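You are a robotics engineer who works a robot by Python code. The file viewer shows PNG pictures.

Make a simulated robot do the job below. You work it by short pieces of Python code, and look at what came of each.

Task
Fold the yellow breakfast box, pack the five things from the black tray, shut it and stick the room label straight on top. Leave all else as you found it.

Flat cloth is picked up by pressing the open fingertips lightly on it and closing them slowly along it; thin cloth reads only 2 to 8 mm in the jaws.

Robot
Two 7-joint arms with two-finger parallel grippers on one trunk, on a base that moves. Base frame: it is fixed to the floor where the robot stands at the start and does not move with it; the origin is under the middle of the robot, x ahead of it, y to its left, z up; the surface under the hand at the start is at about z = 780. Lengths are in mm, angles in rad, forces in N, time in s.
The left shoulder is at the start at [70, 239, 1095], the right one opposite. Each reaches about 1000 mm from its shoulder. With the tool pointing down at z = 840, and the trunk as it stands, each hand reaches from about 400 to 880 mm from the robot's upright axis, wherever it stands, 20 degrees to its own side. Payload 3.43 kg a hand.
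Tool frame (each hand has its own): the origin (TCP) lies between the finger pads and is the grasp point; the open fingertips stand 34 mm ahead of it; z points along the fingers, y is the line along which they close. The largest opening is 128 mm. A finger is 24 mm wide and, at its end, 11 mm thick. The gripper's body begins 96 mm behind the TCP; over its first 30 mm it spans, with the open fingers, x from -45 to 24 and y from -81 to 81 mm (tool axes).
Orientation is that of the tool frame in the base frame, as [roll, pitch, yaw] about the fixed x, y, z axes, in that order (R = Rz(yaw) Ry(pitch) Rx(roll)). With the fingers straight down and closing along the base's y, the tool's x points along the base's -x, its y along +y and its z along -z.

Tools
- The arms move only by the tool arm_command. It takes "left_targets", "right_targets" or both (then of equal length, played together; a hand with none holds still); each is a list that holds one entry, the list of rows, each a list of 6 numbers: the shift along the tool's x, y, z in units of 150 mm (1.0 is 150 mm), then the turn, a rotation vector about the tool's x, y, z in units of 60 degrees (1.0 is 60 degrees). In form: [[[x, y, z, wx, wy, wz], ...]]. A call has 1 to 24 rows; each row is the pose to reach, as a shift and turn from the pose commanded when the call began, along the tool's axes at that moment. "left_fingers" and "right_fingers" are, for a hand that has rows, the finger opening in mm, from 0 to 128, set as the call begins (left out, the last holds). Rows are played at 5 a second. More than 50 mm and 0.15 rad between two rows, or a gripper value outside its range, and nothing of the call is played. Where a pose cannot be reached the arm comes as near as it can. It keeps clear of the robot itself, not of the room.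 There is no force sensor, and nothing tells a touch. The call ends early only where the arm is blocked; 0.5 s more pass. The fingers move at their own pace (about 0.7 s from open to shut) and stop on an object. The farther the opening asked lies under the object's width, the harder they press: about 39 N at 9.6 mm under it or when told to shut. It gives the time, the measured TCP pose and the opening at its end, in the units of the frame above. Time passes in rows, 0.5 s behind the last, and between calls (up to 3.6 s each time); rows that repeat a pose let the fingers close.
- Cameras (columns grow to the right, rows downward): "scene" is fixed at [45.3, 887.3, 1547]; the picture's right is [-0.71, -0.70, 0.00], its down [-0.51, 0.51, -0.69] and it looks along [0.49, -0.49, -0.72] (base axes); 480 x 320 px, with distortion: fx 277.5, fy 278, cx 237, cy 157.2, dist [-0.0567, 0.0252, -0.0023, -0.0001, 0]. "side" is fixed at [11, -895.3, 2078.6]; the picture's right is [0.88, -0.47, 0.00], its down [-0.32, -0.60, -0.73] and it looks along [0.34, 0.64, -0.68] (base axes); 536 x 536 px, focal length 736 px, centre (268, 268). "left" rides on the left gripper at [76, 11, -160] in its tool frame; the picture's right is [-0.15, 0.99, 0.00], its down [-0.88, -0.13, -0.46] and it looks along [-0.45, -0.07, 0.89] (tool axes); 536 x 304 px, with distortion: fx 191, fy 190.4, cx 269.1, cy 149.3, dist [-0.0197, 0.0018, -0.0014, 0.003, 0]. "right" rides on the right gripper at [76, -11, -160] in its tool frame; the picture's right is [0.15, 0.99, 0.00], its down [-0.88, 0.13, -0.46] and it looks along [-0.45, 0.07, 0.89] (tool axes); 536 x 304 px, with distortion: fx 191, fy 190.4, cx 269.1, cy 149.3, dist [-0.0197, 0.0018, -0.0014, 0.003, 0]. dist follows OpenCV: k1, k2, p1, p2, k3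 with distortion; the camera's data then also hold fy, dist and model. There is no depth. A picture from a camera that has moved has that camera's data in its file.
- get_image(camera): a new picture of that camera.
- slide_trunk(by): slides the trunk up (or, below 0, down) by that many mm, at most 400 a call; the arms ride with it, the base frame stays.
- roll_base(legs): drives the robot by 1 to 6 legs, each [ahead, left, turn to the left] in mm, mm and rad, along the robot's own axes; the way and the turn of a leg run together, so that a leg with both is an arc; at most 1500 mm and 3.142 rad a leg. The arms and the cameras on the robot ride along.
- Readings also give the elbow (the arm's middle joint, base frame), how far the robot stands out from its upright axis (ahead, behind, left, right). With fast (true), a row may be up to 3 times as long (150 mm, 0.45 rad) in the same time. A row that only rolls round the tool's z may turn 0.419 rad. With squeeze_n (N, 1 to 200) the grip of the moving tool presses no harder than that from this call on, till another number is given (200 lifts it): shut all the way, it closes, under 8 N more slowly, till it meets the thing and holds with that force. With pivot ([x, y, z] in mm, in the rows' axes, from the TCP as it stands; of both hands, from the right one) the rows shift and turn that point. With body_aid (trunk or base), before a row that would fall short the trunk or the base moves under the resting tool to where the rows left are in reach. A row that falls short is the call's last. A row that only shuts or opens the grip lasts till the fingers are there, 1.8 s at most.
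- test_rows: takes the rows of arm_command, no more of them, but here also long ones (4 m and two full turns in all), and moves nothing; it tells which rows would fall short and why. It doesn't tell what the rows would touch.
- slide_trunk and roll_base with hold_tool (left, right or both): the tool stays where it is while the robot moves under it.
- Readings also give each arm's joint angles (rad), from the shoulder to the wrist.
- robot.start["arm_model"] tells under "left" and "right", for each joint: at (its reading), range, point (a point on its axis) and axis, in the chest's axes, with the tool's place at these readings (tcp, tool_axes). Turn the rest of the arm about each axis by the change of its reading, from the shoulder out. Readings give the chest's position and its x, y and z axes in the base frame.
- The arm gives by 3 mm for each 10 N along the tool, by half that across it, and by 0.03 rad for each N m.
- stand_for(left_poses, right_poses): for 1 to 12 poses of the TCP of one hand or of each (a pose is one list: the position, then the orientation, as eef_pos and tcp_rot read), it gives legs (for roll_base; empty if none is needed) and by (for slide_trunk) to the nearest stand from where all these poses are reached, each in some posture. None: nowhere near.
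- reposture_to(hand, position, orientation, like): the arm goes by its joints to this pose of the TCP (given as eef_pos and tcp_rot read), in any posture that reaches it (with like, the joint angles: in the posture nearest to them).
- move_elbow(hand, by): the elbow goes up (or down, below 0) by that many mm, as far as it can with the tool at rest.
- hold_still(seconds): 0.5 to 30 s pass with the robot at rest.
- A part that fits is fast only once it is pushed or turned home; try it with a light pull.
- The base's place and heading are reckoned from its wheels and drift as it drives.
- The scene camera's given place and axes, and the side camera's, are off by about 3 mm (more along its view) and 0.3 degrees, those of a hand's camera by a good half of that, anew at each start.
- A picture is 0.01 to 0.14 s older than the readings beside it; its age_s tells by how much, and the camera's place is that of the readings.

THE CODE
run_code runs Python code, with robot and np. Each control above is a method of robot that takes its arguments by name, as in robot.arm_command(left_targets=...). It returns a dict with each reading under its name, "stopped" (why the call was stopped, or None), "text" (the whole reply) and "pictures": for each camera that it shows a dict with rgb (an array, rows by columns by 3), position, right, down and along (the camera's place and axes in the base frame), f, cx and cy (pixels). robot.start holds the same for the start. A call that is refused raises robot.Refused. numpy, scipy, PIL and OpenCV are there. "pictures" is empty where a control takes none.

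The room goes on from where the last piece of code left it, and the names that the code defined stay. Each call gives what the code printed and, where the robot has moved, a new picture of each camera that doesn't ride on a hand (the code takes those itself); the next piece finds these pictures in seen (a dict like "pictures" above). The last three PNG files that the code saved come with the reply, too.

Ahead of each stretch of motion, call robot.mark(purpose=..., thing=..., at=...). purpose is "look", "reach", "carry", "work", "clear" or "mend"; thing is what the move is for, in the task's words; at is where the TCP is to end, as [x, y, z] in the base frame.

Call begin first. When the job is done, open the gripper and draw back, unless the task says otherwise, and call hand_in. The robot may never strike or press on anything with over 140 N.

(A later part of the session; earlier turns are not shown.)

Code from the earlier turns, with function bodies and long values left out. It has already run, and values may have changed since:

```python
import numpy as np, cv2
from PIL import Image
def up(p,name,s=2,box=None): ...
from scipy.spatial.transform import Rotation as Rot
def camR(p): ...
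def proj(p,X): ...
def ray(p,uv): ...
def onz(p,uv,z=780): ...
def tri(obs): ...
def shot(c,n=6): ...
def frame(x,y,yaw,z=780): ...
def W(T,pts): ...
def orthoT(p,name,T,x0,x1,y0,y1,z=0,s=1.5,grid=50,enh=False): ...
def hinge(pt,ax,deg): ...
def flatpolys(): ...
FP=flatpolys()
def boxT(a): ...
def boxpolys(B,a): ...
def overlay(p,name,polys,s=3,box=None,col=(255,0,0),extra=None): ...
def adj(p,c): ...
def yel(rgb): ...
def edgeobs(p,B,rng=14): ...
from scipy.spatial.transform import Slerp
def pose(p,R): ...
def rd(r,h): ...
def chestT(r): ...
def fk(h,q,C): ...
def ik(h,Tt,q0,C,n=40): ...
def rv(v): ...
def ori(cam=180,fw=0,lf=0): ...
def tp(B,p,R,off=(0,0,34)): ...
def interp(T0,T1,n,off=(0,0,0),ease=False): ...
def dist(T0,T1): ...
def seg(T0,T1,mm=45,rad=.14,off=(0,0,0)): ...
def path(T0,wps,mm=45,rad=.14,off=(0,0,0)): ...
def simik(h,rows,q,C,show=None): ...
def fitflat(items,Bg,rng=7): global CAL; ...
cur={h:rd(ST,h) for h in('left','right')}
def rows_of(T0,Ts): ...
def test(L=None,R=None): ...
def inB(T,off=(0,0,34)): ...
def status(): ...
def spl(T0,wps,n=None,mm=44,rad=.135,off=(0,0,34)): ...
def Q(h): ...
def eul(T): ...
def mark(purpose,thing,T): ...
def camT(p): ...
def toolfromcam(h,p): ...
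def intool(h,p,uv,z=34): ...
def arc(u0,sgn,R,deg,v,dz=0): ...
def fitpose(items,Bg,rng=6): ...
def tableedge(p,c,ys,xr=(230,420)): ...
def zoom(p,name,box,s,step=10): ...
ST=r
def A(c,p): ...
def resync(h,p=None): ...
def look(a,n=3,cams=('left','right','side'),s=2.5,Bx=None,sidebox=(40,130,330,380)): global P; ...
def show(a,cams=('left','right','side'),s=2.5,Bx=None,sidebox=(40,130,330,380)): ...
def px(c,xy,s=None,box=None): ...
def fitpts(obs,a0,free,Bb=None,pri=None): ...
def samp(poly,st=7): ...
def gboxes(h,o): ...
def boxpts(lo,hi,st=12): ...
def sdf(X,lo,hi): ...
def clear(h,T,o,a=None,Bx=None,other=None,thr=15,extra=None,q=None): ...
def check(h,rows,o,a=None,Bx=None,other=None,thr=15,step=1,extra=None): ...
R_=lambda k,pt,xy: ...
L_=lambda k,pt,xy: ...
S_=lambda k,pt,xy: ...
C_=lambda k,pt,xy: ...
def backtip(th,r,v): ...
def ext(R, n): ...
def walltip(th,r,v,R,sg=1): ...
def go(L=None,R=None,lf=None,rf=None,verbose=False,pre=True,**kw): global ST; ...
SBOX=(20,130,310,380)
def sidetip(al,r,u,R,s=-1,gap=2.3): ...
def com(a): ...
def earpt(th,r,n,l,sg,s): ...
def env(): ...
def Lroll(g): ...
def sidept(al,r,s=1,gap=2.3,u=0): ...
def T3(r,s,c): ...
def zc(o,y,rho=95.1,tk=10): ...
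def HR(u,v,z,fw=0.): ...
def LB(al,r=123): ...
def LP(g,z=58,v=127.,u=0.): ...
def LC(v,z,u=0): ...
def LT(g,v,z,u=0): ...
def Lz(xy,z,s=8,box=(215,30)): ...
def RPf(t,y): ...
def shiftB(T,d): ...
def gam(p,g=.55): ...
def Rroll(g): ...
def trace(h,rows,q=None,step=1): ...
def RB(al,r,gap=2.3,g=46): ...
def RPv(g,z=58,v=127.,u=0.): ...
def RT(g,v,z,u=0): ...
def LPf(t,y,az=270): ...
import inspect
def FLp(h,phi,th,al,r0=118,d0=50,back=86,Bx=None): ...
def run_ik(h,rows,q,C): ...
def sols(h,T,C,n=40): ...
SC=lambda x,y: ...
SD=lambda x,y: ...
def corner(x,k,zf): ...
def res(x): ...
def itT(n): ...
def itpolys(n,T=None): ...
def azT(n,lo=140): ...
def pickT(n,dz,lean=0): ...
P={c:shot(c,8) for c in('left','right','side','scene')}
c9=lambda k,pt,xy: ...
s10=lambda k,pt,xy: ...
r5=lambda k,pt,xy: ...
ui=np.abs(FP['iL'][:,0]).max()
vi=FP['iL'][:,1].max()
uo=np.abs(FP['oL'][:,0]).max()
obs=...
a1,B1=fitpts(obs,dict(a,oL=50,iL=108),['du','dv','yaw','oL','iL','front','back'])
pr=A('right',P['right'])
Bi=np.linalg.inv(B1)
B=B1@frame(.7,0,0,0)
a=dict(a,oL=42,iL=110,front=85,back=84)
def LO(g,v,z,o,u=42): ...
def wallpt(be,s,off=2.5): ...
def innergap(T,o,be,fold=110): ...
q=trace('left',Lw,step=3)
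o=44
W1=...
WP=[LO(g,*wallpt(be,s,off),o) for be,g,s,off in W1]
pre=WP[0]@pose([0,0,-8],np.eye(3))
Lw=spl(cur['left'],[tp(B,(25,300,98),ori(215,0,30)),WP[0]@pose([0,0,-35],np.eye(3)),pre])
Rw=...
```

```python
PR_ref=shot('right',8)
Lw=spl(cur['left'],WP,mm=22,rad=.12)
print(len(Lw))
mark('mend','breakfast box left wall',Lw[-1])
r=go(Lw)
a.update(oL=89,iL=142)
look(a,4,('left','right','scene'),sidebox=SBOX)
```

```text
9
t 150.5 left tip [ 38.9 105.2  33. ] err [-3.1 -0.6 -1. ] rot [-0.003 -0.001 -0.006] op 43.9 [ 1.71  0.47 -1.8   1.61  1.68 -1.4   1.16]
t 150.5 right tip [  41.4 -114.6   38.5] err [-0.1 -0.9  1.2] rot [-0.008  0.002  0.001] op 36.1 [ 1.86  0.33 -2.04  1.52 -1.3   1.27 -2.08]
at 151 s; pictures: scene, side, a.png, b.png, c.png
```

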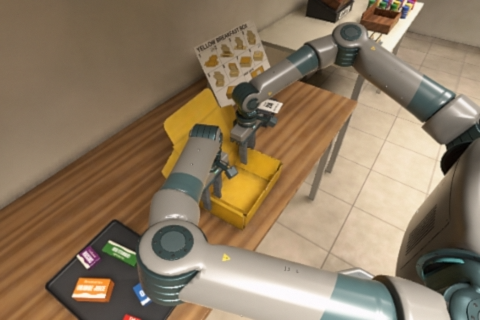

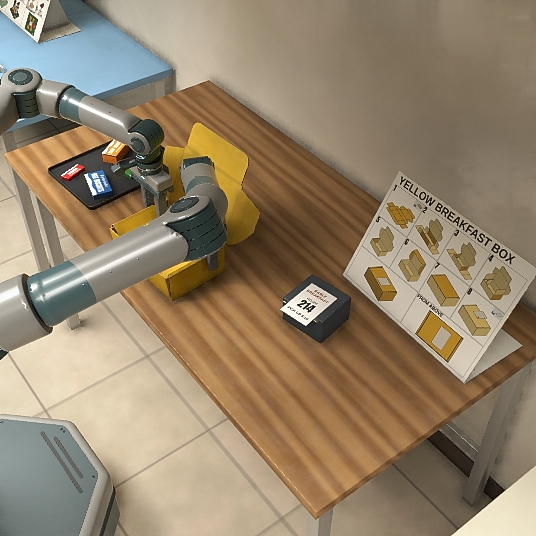

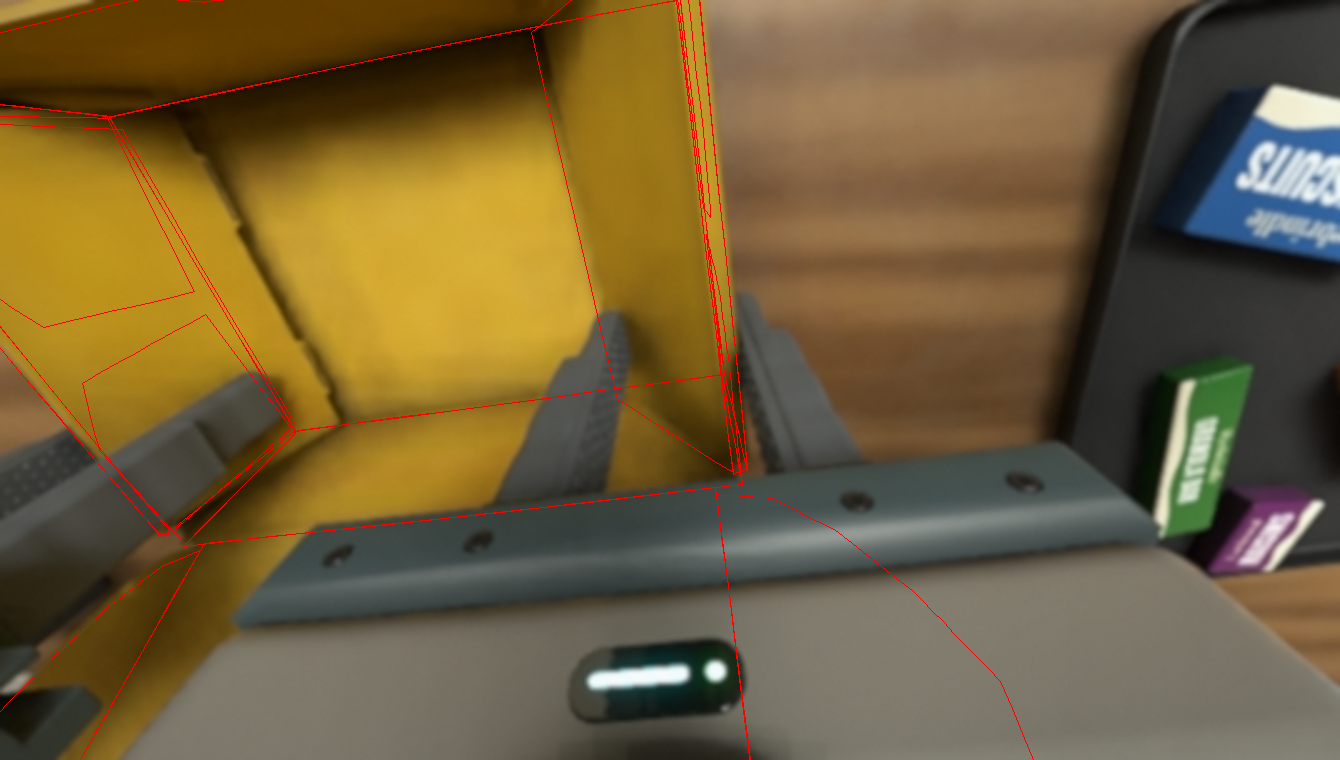

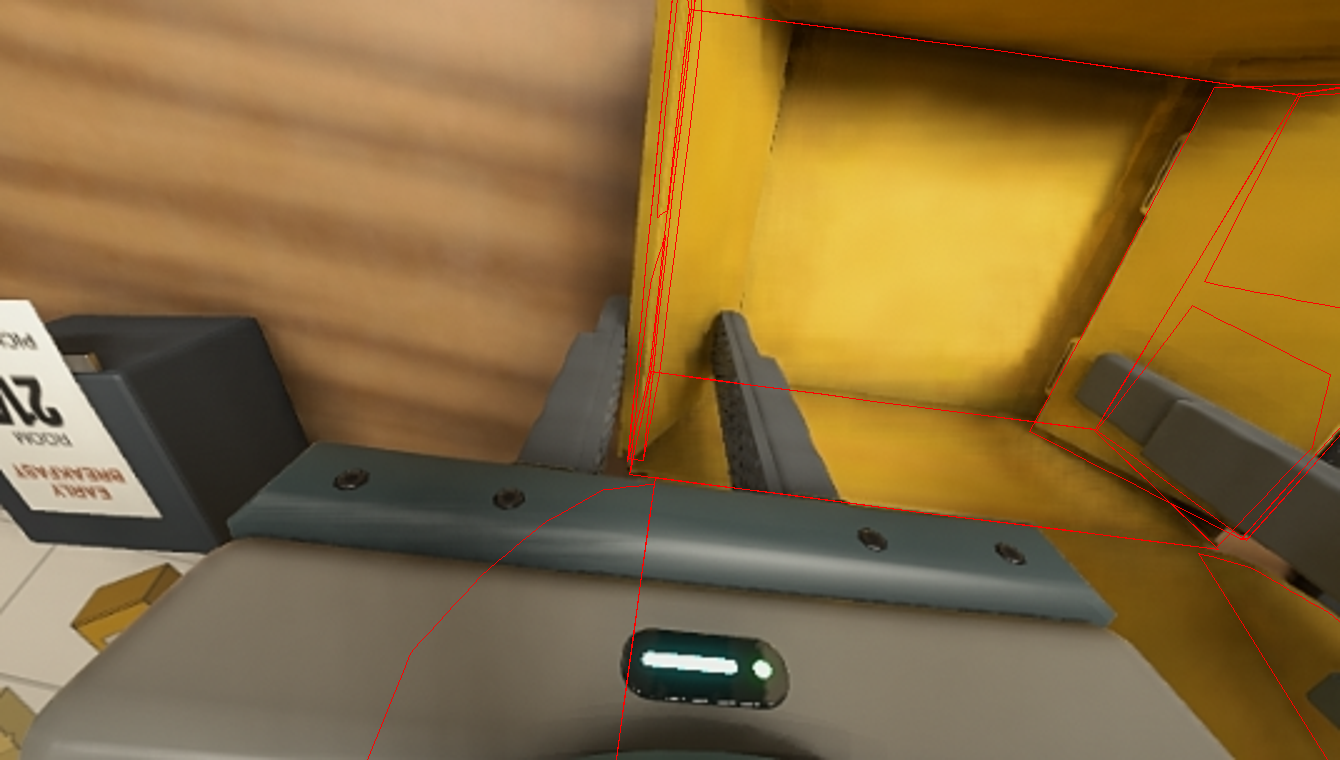

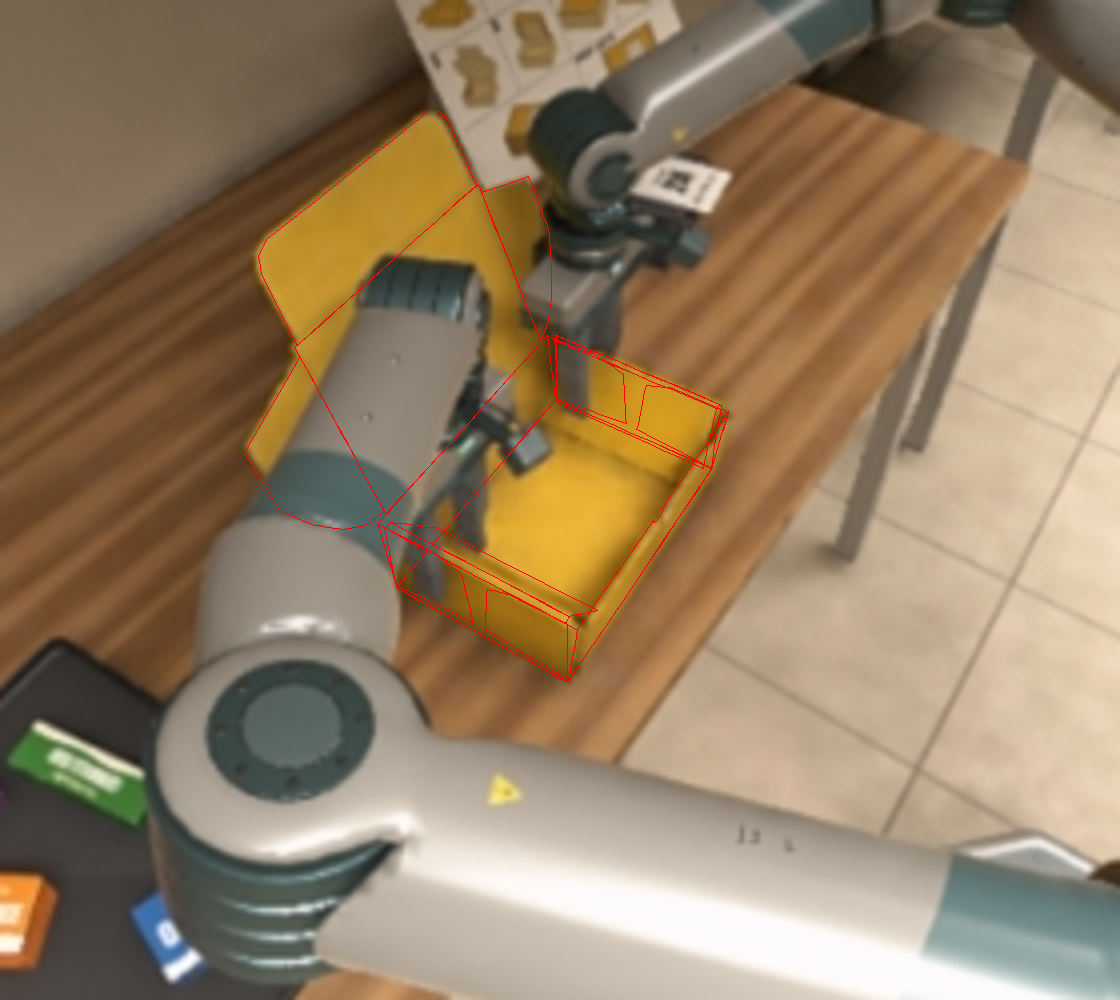

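```python
P={c:shot(c,10) for c in('left','right')}
up(gam(P['right'],.7),'a.png',7,(400,20,536,230))
up(gam(P['left'],.7),'b.png',7,(0,20,160,230))
I1=Image.fromarray(gam(P['right'],.7)['rgb']).crop((230,130,300,200)).resize((700,700),Image.BICUBIC)
I2=Image.fromarray(gam(P['left'],.7)['rgb']).crop((250,130,320,200)).resize((700,700),Image.BICUBIC)
I=Image.new('RGB',(1400,700));I.paste(I1,(0,0));I.paste(I2,(700,0));I.save('c.png')
```

```text
at 151 s; pictures: a.png, b.png, c.png
```

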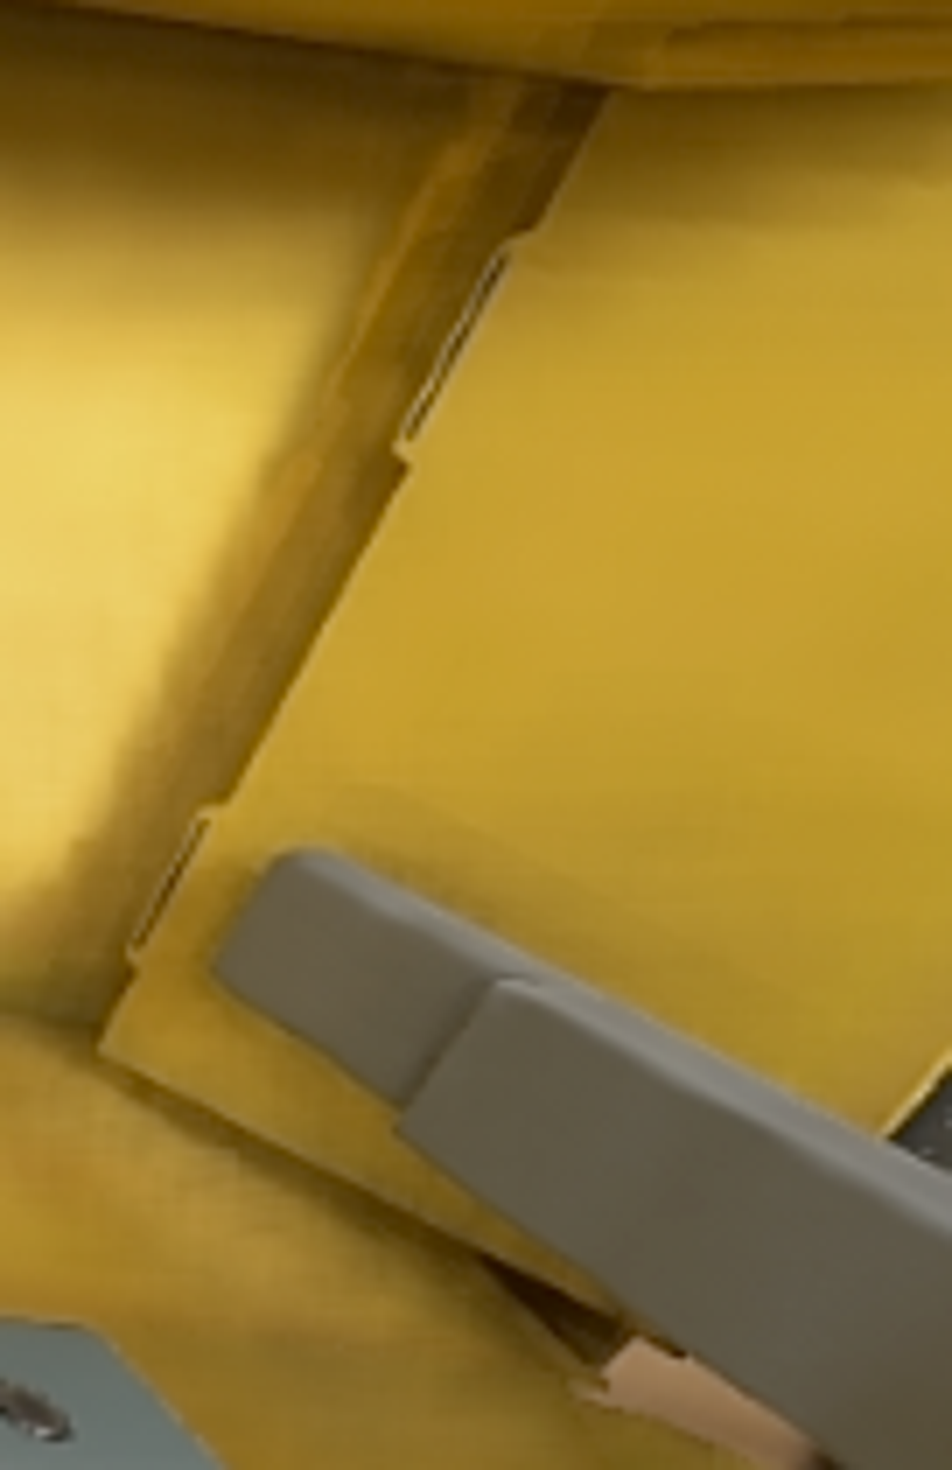

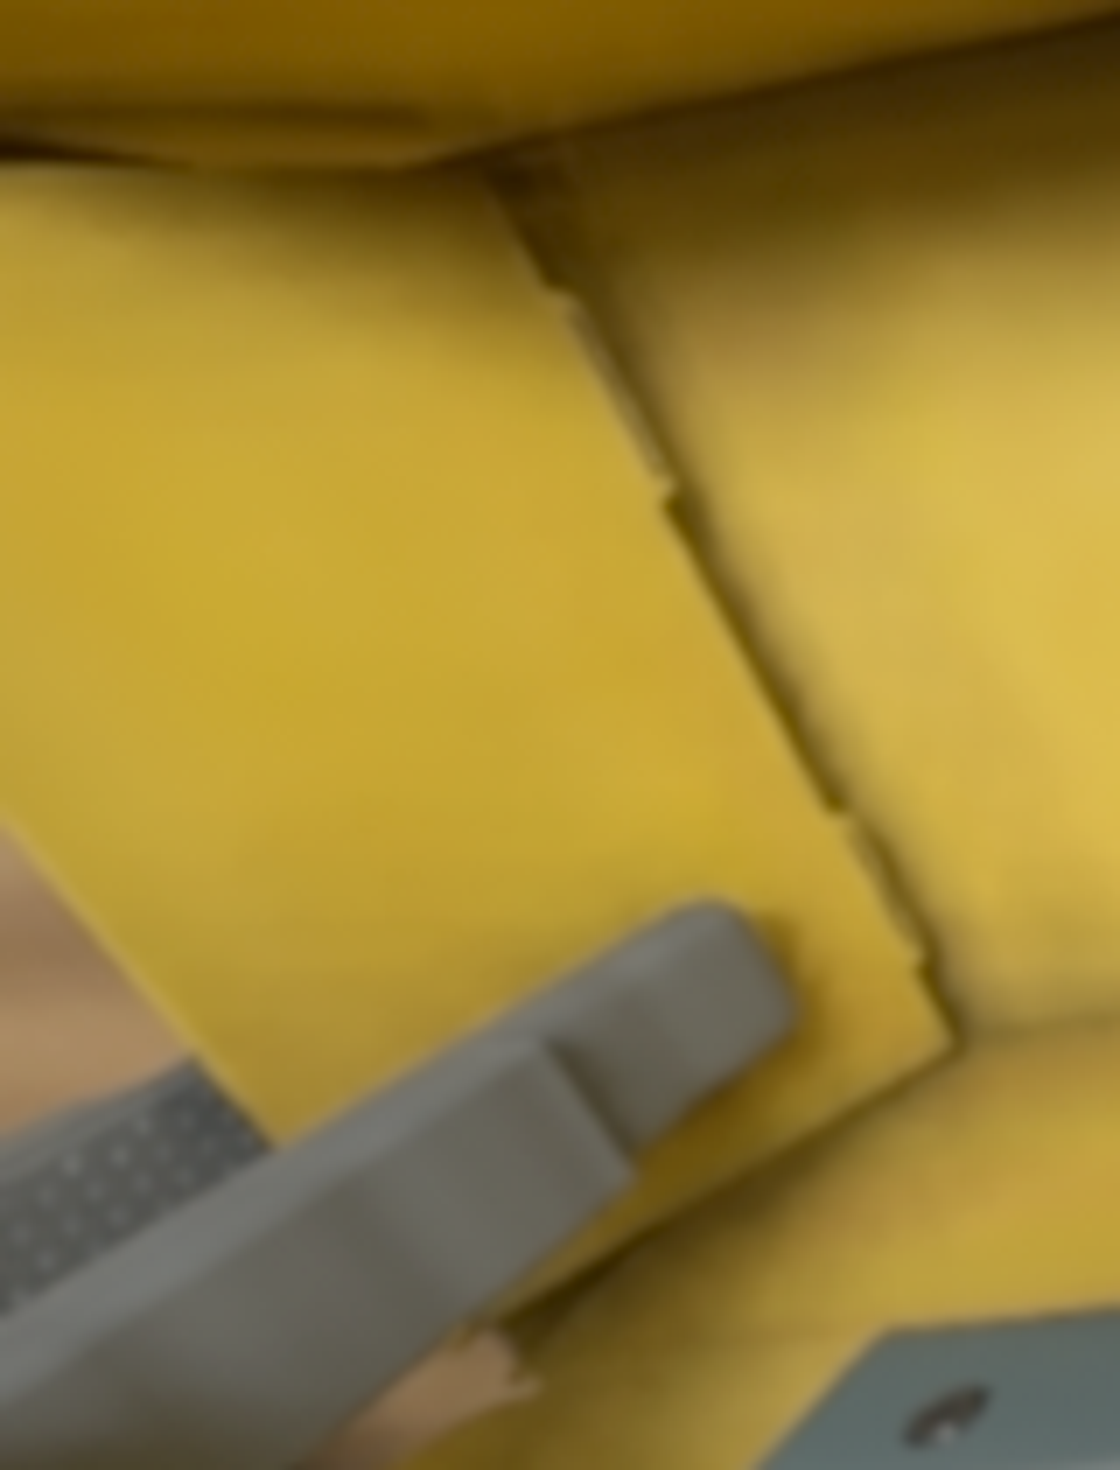

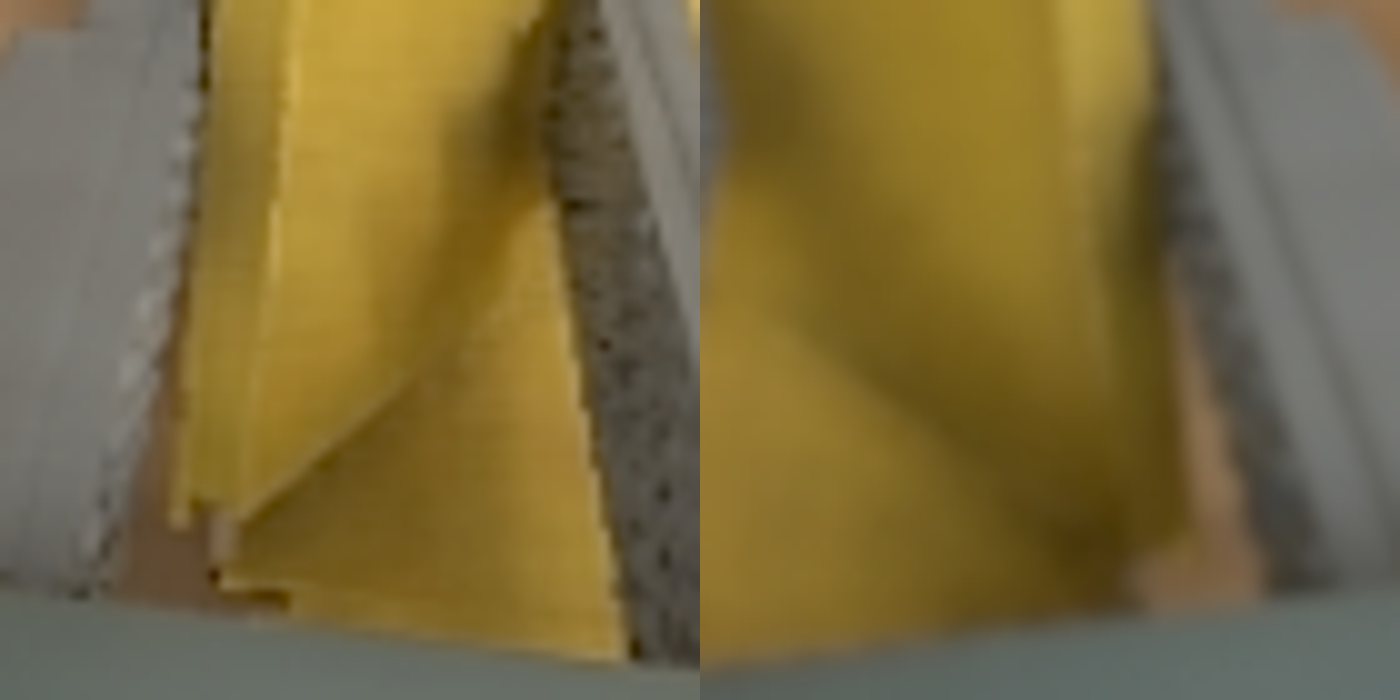

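```python
up(gam(P['left'],.6),'a.png',6,(190,0,330,200))
up(gam(P['right'],.6),'b.png',6,(220,0,360,200))
I1=Image.fromarray(gam(P['right'],.7)['rgb']).crop((466,150,536,240)).resize((700,900),Image.BICUBIC)
I2=Image.fromarray(gam(P['left'],.7)['rgb']).crop((0,120,90,230)).resize((900,1100),Image.BICUBIC)
I=Image.new('RGB',(1600,1100));I.paste(I1,(0,0));I.paste(I2,(700,0));I.save('c.png')
for h in('left','right'): print(h,W(np.linalg.inv(B),A(h,P[h])['position']).round(1))
```

```text
left [-36.7 116.4 227.3]
right [ -36.4 -111.5  235.7]
at 151 s; pictures: a.png, b.png, c.png
```

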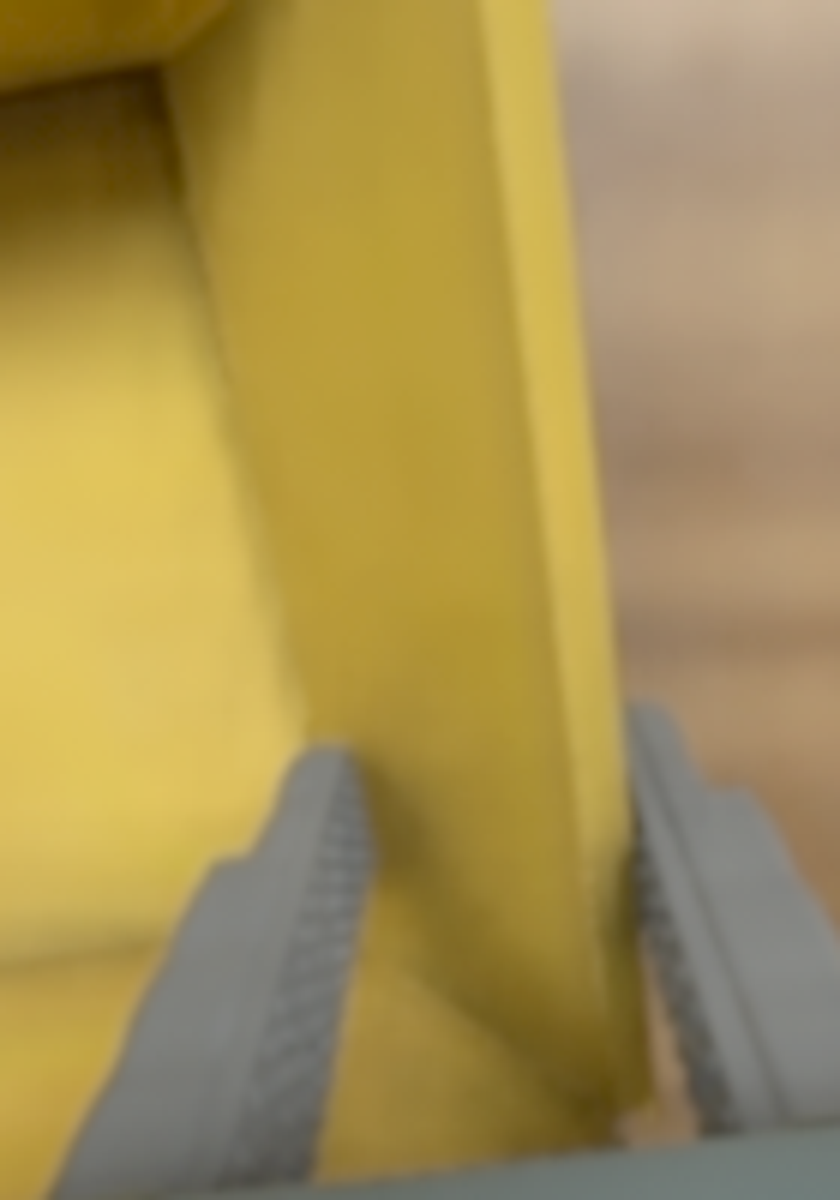

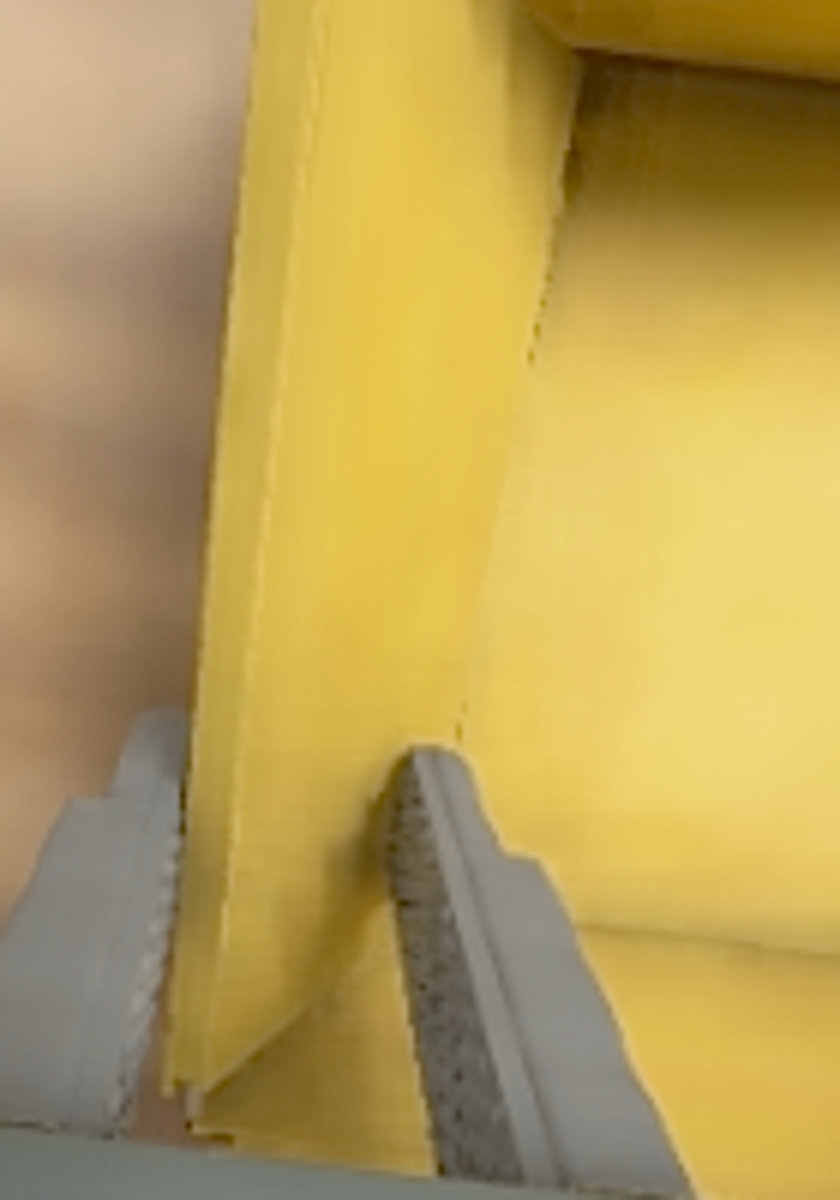

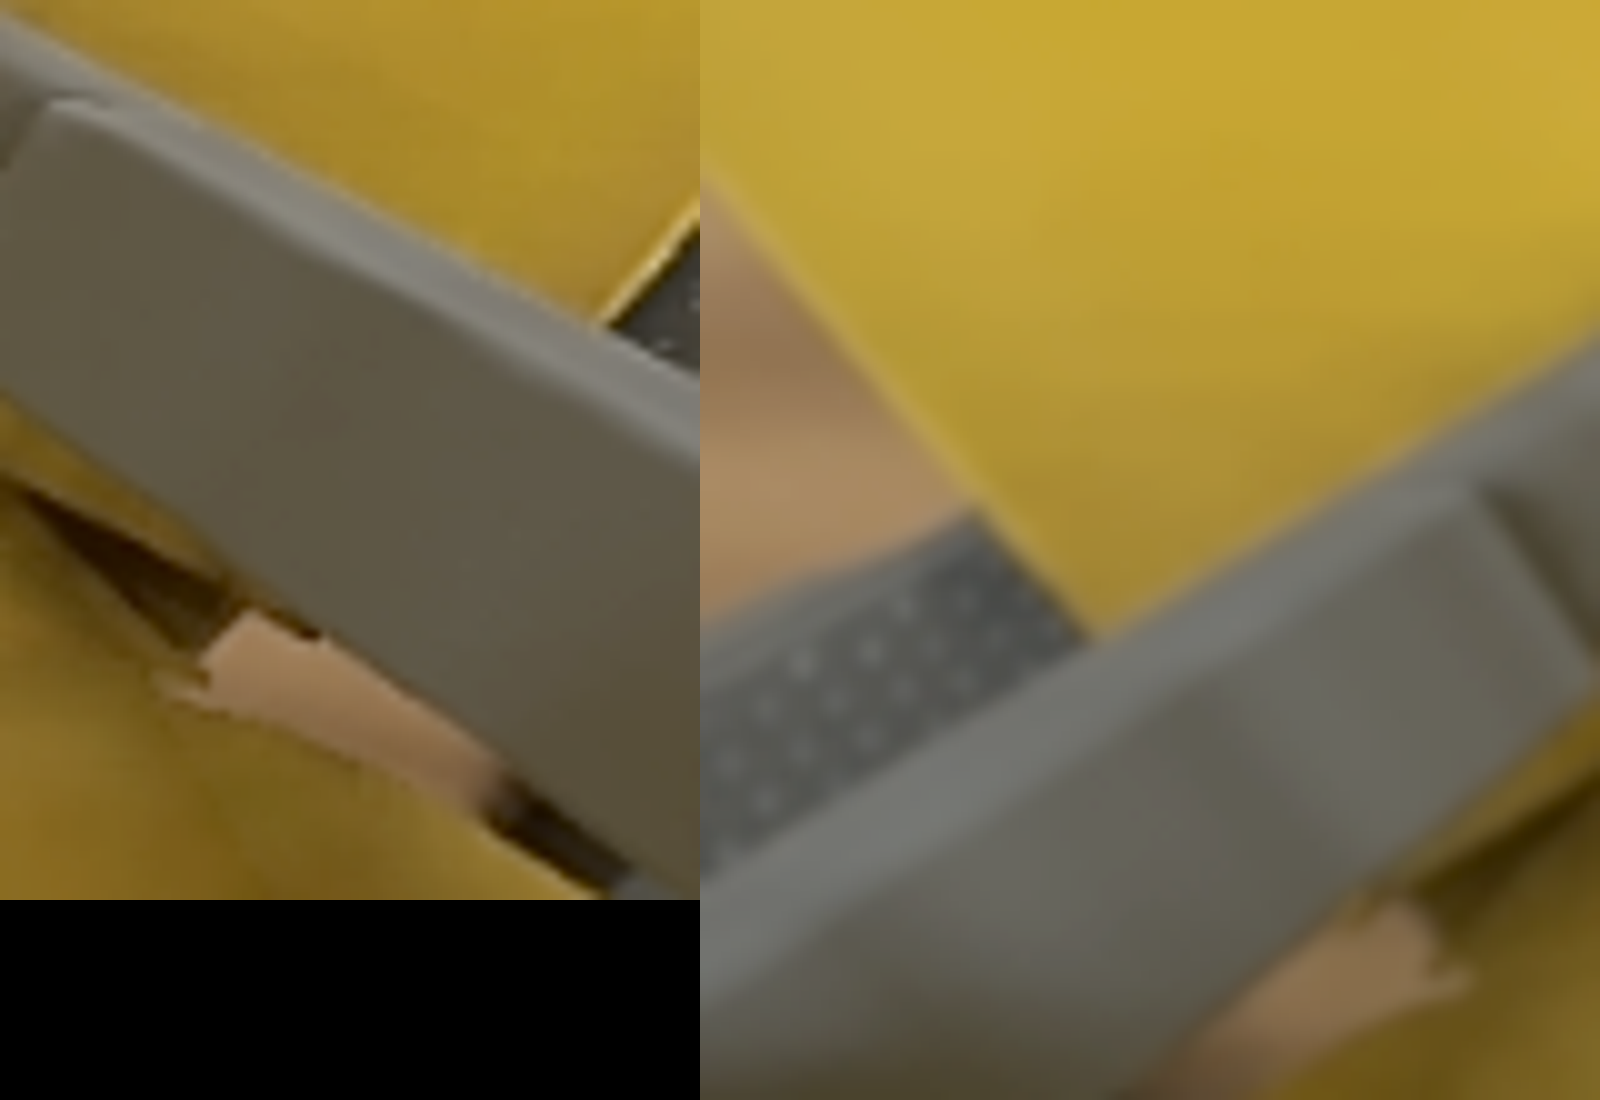

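```python
def ray2(c,xy,s,box):
    p=A(c,P[c]);Bi=np.linalg.inv(B);o_=W(Bi,p['position']);d=Bi[:3,:3]@ray(p,px(c,xy,s,box))[0];return o_[1:],d[1:]/np.linalg.norm(d[1:])
def x2(r1,r2):
    t=np.linalg.solve(np.c_[r1[1],-r2[1]],r2[0]-r1[0]);return (r1[0]+t[0]*r1[1]).round(1)
Lo=lambda *xy:ray2('left',xy,6,(190,0));Ro=lambda *xy:ray2('right',xy,6,(220,0));Rx=lambda *xy:ray2('right',xy,7,(400,20));Lx=lambda *xy:ray2('left',xy,7,(0,20))
print('L free',x2(Lo(265,520),Rx(320,630)),'tab ray at same',x2(Lo(200,260),Rx(450,345)))
for q in[(478,0),(535,450),(578,800),(549,0),(598,450)]: print('L top',q,x2(Lo(*q),Rx(890,1135)),x2(Lo(*q),Rx(950,1060)))
print('R free',x2(Ro(500,520),Lx(745,655)),'tab',x2(Ro(550,270),Lx(632,385)))
for q in[(322,0),(272,470),(232,850),(257,0),(212,470)]: print('R top',q,x2(Ro(*q),Lx(0,810)),x2(Ro(*q),Lx(190,1052)))
```

```text
L free [74.4 19. ] tab ray at same [72.9 17.2]
L top (478, 0) [120.3  85.9] [120.3  85.4]
L top (535, 450) [120.6  85.7] [120.6  85.2]
L top (578, 800) [120.7  85.7] [120.7  85.2]
L top (549, 0) [127.6  81.2] [127.7  80.7]
L top (598, 450) [128.2  80.8] [128.2  80.3]
R free [-83.5  12.2] tab [-82.6   7.7]
R top (322, 0) [-121.8   83.4] [-121.7   84.5]
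R top (272, 470) [-121.8   83.4] [-121.7   84.5]
R top (232, 850) [-121.9   83.4] [-121.8   84.5]
R top (257, 0) [-129.3   78.9] [-129.2   80.1]
R top (212, 470) [-129.9   78.5] [-129.8   79.7]
at 151 s; pictures: none, as the robot has not moved
```

```python
def presser(h,t,y,rho):
    s=1 if h=='left' else -1
    R=rv([0,0,s*y])@ori(180-s*rho,0,s*t);yy=11 if R[2,1]<0 else -11
    return R,np.array([0,yy,34.])
for rho in(-10,10):
    R,off=presser('right',52,45,rho);e=R[:,0]*np.sign(R[1,0]);print(rho,off,'edge dir outward',e.round(2),'slope',np.degrees(np.arctan2(e[2],e[1])).round(1),R[:,2].round(2))
Lp=tp(B,(42,124.5,34),Lroll(-1.5))
for t,y in((52,45),(50,40),(48,35)):
  for rho in(-9,9):
    R,off=presser('right',t,y,rho);e=R[:,0]*np.sign(R[1,0])
    if e[2]<0: continue
    Tp=tp(B,(-32,120.5,85),R,off);print(t,y,rho,np.degrees(np.arctan2(e[2],e[1])).round(1))
    print(clear('right',Tp,0,dict(a,iL=180),other=(Lp,8),thr=25)[:10])
    T1=shiftB(cur['right'],(-8,4,78))
    rows=spl(cur['right'],[shiftB(cur['right'],(0,0,45)),T1,shiftB(Tp,(-10,-70,30)),shiftB(Tp,(0,0,8))])
    q,w,mm,pt=run_ik('right',rows,Q('right'),chestT(ST));print(len(rows),q[-1].round(2),round(w,1),round(mm,2),W(np.linalg.inv(B),pt[3]).round())
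    R2,off2=presser('left',t,y,rho);Tp2=tp(B,(-32,-120.5,85),R2,off2);e=R2[:,0]*-np.sign(R2[1,0]);print('left slope',np.degrees(np.arctan2(e[2],-e[1])).round(1))
    rows=spl(Lp,[shiftB(Lp,(0,0,80)),shiftB(Tp2,(-10,70,30)),Tp2])
    q,w,mm,pt=run_ik('left',rows,Q('left'),chestT(ST));print(len(rows),q[-1].round(2),round(w,1),round(mm,2),W(np.linalg.inv(B),pt[3]).round())
```

```text
-10 [  0. -11.  34.] edge dir outward [-0.62  0.77  0.14] slope 10.1 [ 0.56  0.56 -0.62]
10 [  0. -11.  34.] edge dir outward [-0.77  0.62 -0.14] slope -12.4 [ 0.56  0.56 -0.62]
52 45 -9 9.1
[(1.1, 'f-', 'bL'), (2.0, 'f-', 'iL'), (3.1, 'f-', 'oL'), (5.9, 'f-', 'feL'), (8.8, 'f+', 'bL'), (9.6, 'f+', 'iL'), (11.0, 'f+', 'oL'), (16.0, 'f+', 'feL'), (16.9, 'body', 'o_cam'), (21.7, 'F-', 'bL')]
14 [ 1.66  0.32 -1.8   2.16 -2.53  0.99 -0.03] 0.0 0.23 [-139. -354.  341.]
left slope 9.1
14 [ 1.26  0.36 -1.38  2.18  0.59 -1.31  2.78] 0.1 0.17 [-127.  354.  192.]
50 40 -9 9.6
[(1.0, 'f-', 'bL'), (1.9, 'f-', 'iL'), (3.3, 'f-', 'oL'), (5.8, 'f-', 'feL'), (8.4, 'f+', 'bL'), (9.2, 'f+', 'iL'), (10.7, 'f+', 'oL'), (13.4, 'body', 'o_cam'), (15.7, 'f+', 'feL'), (23.7, 'F-', 'bL')]
13 [ 1.69  0.34 -1.82  2.12 -2.43  0.87 -0.16] 0.0 0.28 [-143. -362.  353.]
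left slope 9.6
13 [ 1.4   0.4  -1.52  2.15  0.7  -1.14  2.78] 0.1 0.2 [-118.  369.  246.]
48 35 -9 10.1
[(1.0, 'f-', 'bL'), (1.8, 'f-', 'iL'), (3.2, 'f-', 'oL'), (5.9, 'f-', 'feL'), (8.0, 'f+', 'bL'), (8.8, 'f+', 'iL'), (10.3, 'f+', 'oL'), (11.0, 'body', 'o_cam'), (15.4, 'f+', 'feL'), (24.7, 'body', 'o_body')]
12 [ 1.73  0.35 -1.84  2.08 -2.31  0.77 -0.3 ] 0.0 0.33 [-146. -366.  367.]
left slope 10.1
13 [ 1.51  0.42 -1.61  2.11  0.81 -0.99  2.73] 0.0 0.27 [-116.  376.  286.]
at 151 s; pictures: none, as the robot has not moved
```

```python
PRs,OFR=presser('right',56,45,-9);e=PRs[:,0]*np.sign(PRs[1,0]);print(np.degrees(np.arctan2(e[2],e[1])))
TpR=tp(B,(-36,120.5,85),PRs,OFR)
T1=shiftB(cur['right'],(-12,4,82))
Rw2=spl(T1,[tp(B,(-15,-30,128),rv([0,0,-20])@ori(184,0,-28)),shiftB(TpR,(-5,-45,18)),shiftB(TpR,(0,0,7))])
a2=dict(a,iL=180,oR=42,iR=110)
check('right',Rw2,0,a2,other=(Lp,8),thr=18)
q,w,mm,pt=run_ik('right',Rw2,Q('right'),chestT(ST));print(len(Rw2),q[-1].round(2),round(w,1),round(mm,2))
```

```text
9.68073988033348
0 [ 18. -93. 123.] 
1 [  6. -76. 125.] 
2 [ -3. -59. 127.] 
3 [-11. -42. 128.] 
4 [-17. -24. 128.] 
5 [-22.  -9. 127.] 
6 [-26.   5. 126.] 
7 [-30.  20. 123.] 
8 [-33.  37. 120.] 
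9 [-35.  57. 116.] 
10 [-35.  84. 111.] 
11 [-30. 124. 101.] f-/bL:8 f-/iL:9 f-/oL:10 f-/feL:13 f+/bL:16 f+/iL:17 body/o_cam:31
12 [ 1.54  0.36 -1.72  2.2  -2.64  1.05 -0.07] 0.0 0.22
at 151 s; pictures: none, as the robot has not moved
```

```python
T0=cur['left'];Lp=tp(B,(44,124.3,35),Lroll(-1.5))
Lw=[interp(T0,Lp,s) for s in(.35,.65,.9,1)] if 'interp' in globals() else None
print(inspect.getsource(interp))
mark('mend','breakfast box left wall',Lp)
r=go(Lw,lf=0,squeeze_n=7.5)
a.update(oL=90,iL=180,iR=150)
P={c:shot(c,8) for c in('left','right')}
up(gam(P['right'],.7),'a.png',7,(400,20,536,230));show(a,('left',)) if False else None
overlay(A('left',P['left']),'b.png',boxpolys(B,a),2.5)
```

```text
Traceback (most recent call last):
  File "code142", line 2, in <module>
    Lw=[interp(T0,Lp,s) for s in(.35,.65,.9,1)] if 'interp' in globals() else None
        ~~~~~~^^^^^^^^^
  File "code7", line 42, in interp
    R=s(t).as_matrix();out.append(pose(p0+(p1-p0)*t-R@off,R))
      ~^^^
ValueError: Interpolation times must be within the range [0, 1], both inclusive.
at 151 s; pictures: none, as the robot has not moved
```

```python
def lerp(T0,T1,s):
    R=Slerp([0,1],Rot.from_matrix([T0[:3,:3],T1[:3,:3]]))(s).as_matrix();return pose(T0[:3,3]*(1-s)+T1[:3,3]*s,R)
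Lw=[lerp(T0,Lp,s) for s in(.35,.65,.9,1)]
mark('mend','breakfast box left wall',Lp)
r=go(Lw,lf=0,squeeze_n=7.5)
a.update(oL=90,iL=180,iR=150)
P={c:shot(c,8) for c in('left','right')}
up(gam(P['right'],.7),'a.png',7,(400,20,536,230))
overlay(A('left',P['left']),'b.png',boxpolys(B,a),2.5)
```

```text
t 152.0 left tip [ 42.9 124.3  34.3] err [-1.1 -0.  -0.7] rot [-0.002  0.    -0.01 ] op 24.4 [ 1.71  0.49 -1.8   1.61  1.68 -1.42  1.14]
t 152.0 right tip [  41.4 -114.1   38.6] err [-0.1 -0.4  1.3] rot [-0.008  0.002  0.001] op 36.0 [ 1.86  0.33 -2.04  1.52 -1.3   1.27 -2.08]
at 152 s; pictures: scene, side, a.png, b.png
```

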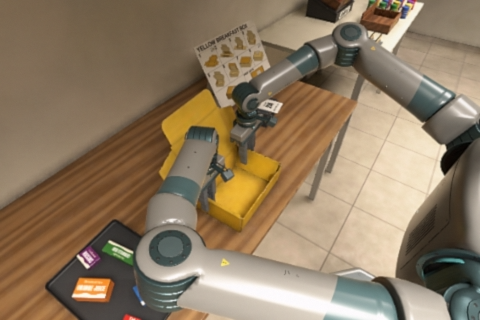

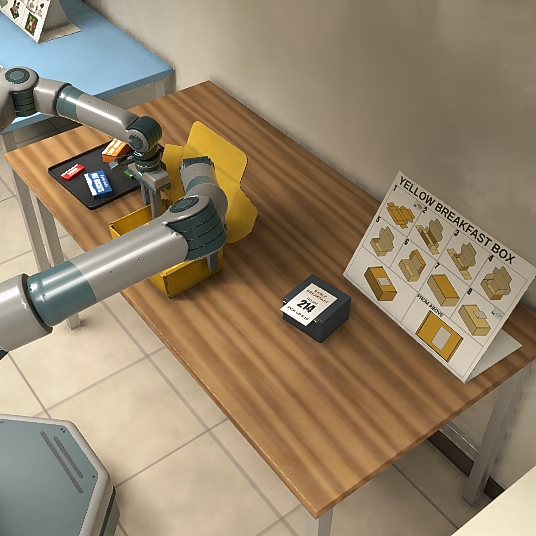

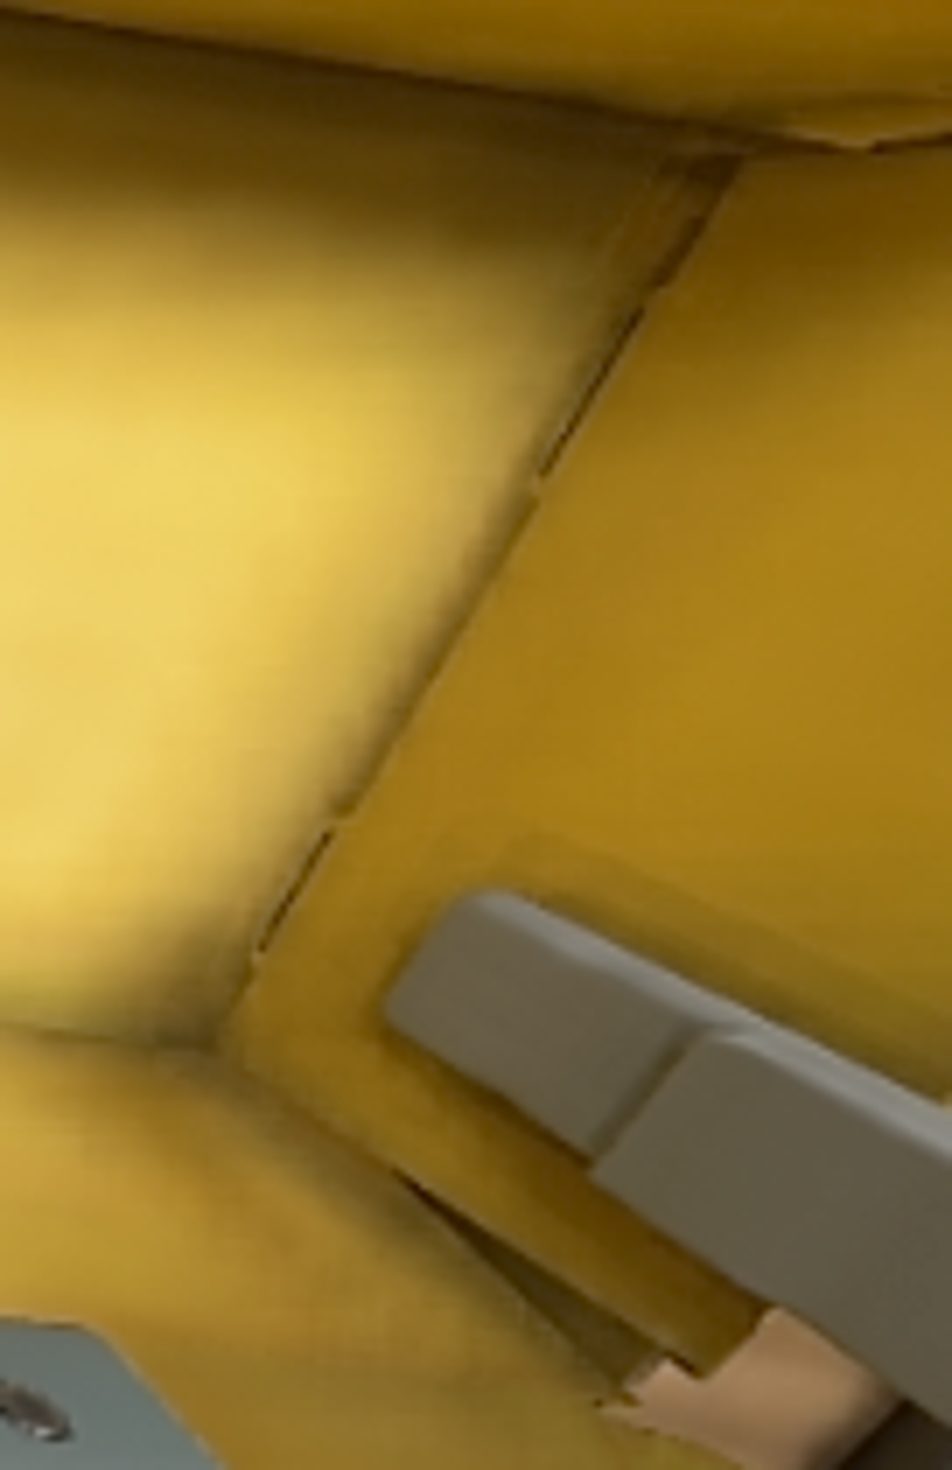

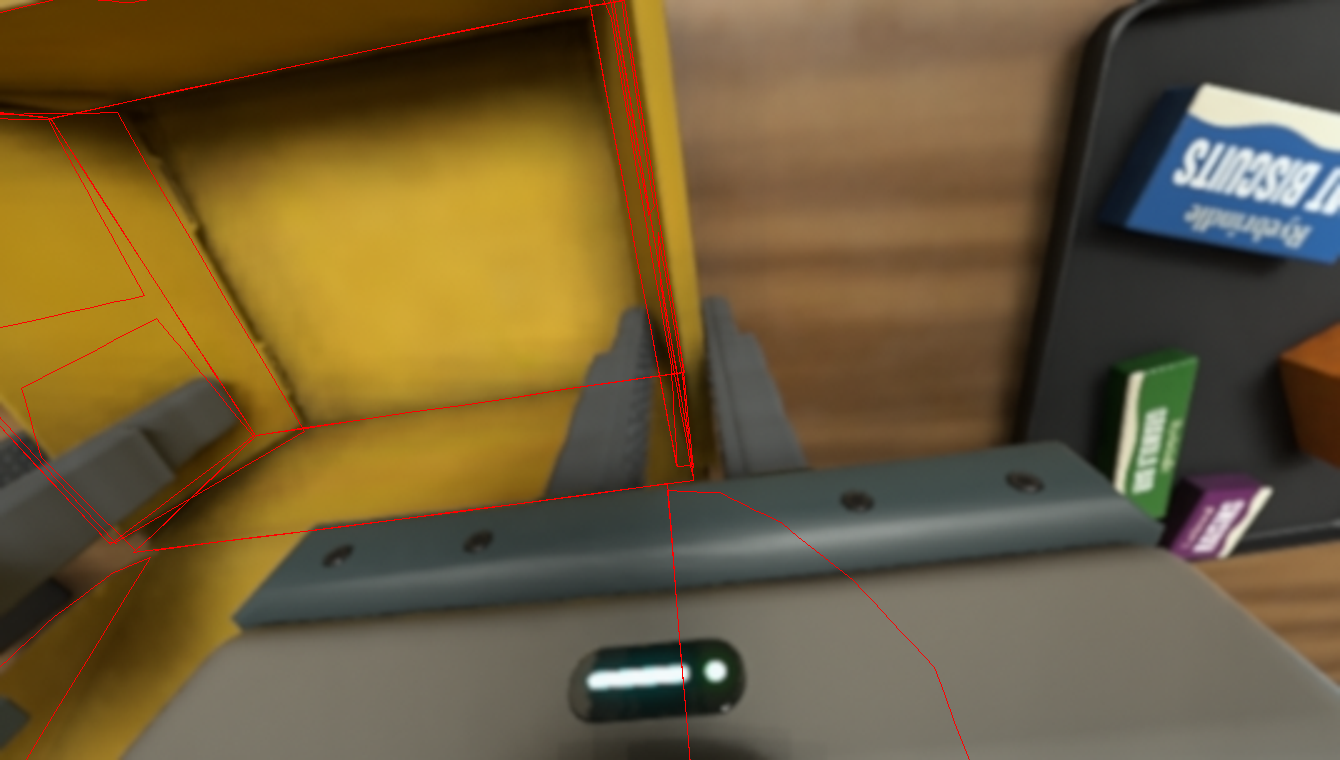

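```python
g=robot.get_image(camera='left');print({k:v for k,v in g.items() if k not in('pictures',)})
P={c:shot(c,8) for c in('left','right')}
up(gam(P['right'],.7),'a.png',7,(400,20,536,230))
overlay(A('left',P['left']),'b.png',boxpolys(B,a),2.5)
```

```text
{'stopped': None, 'text': 'taken', 'taken': ''}
at 152 s; pictures: a.png, b.png
```

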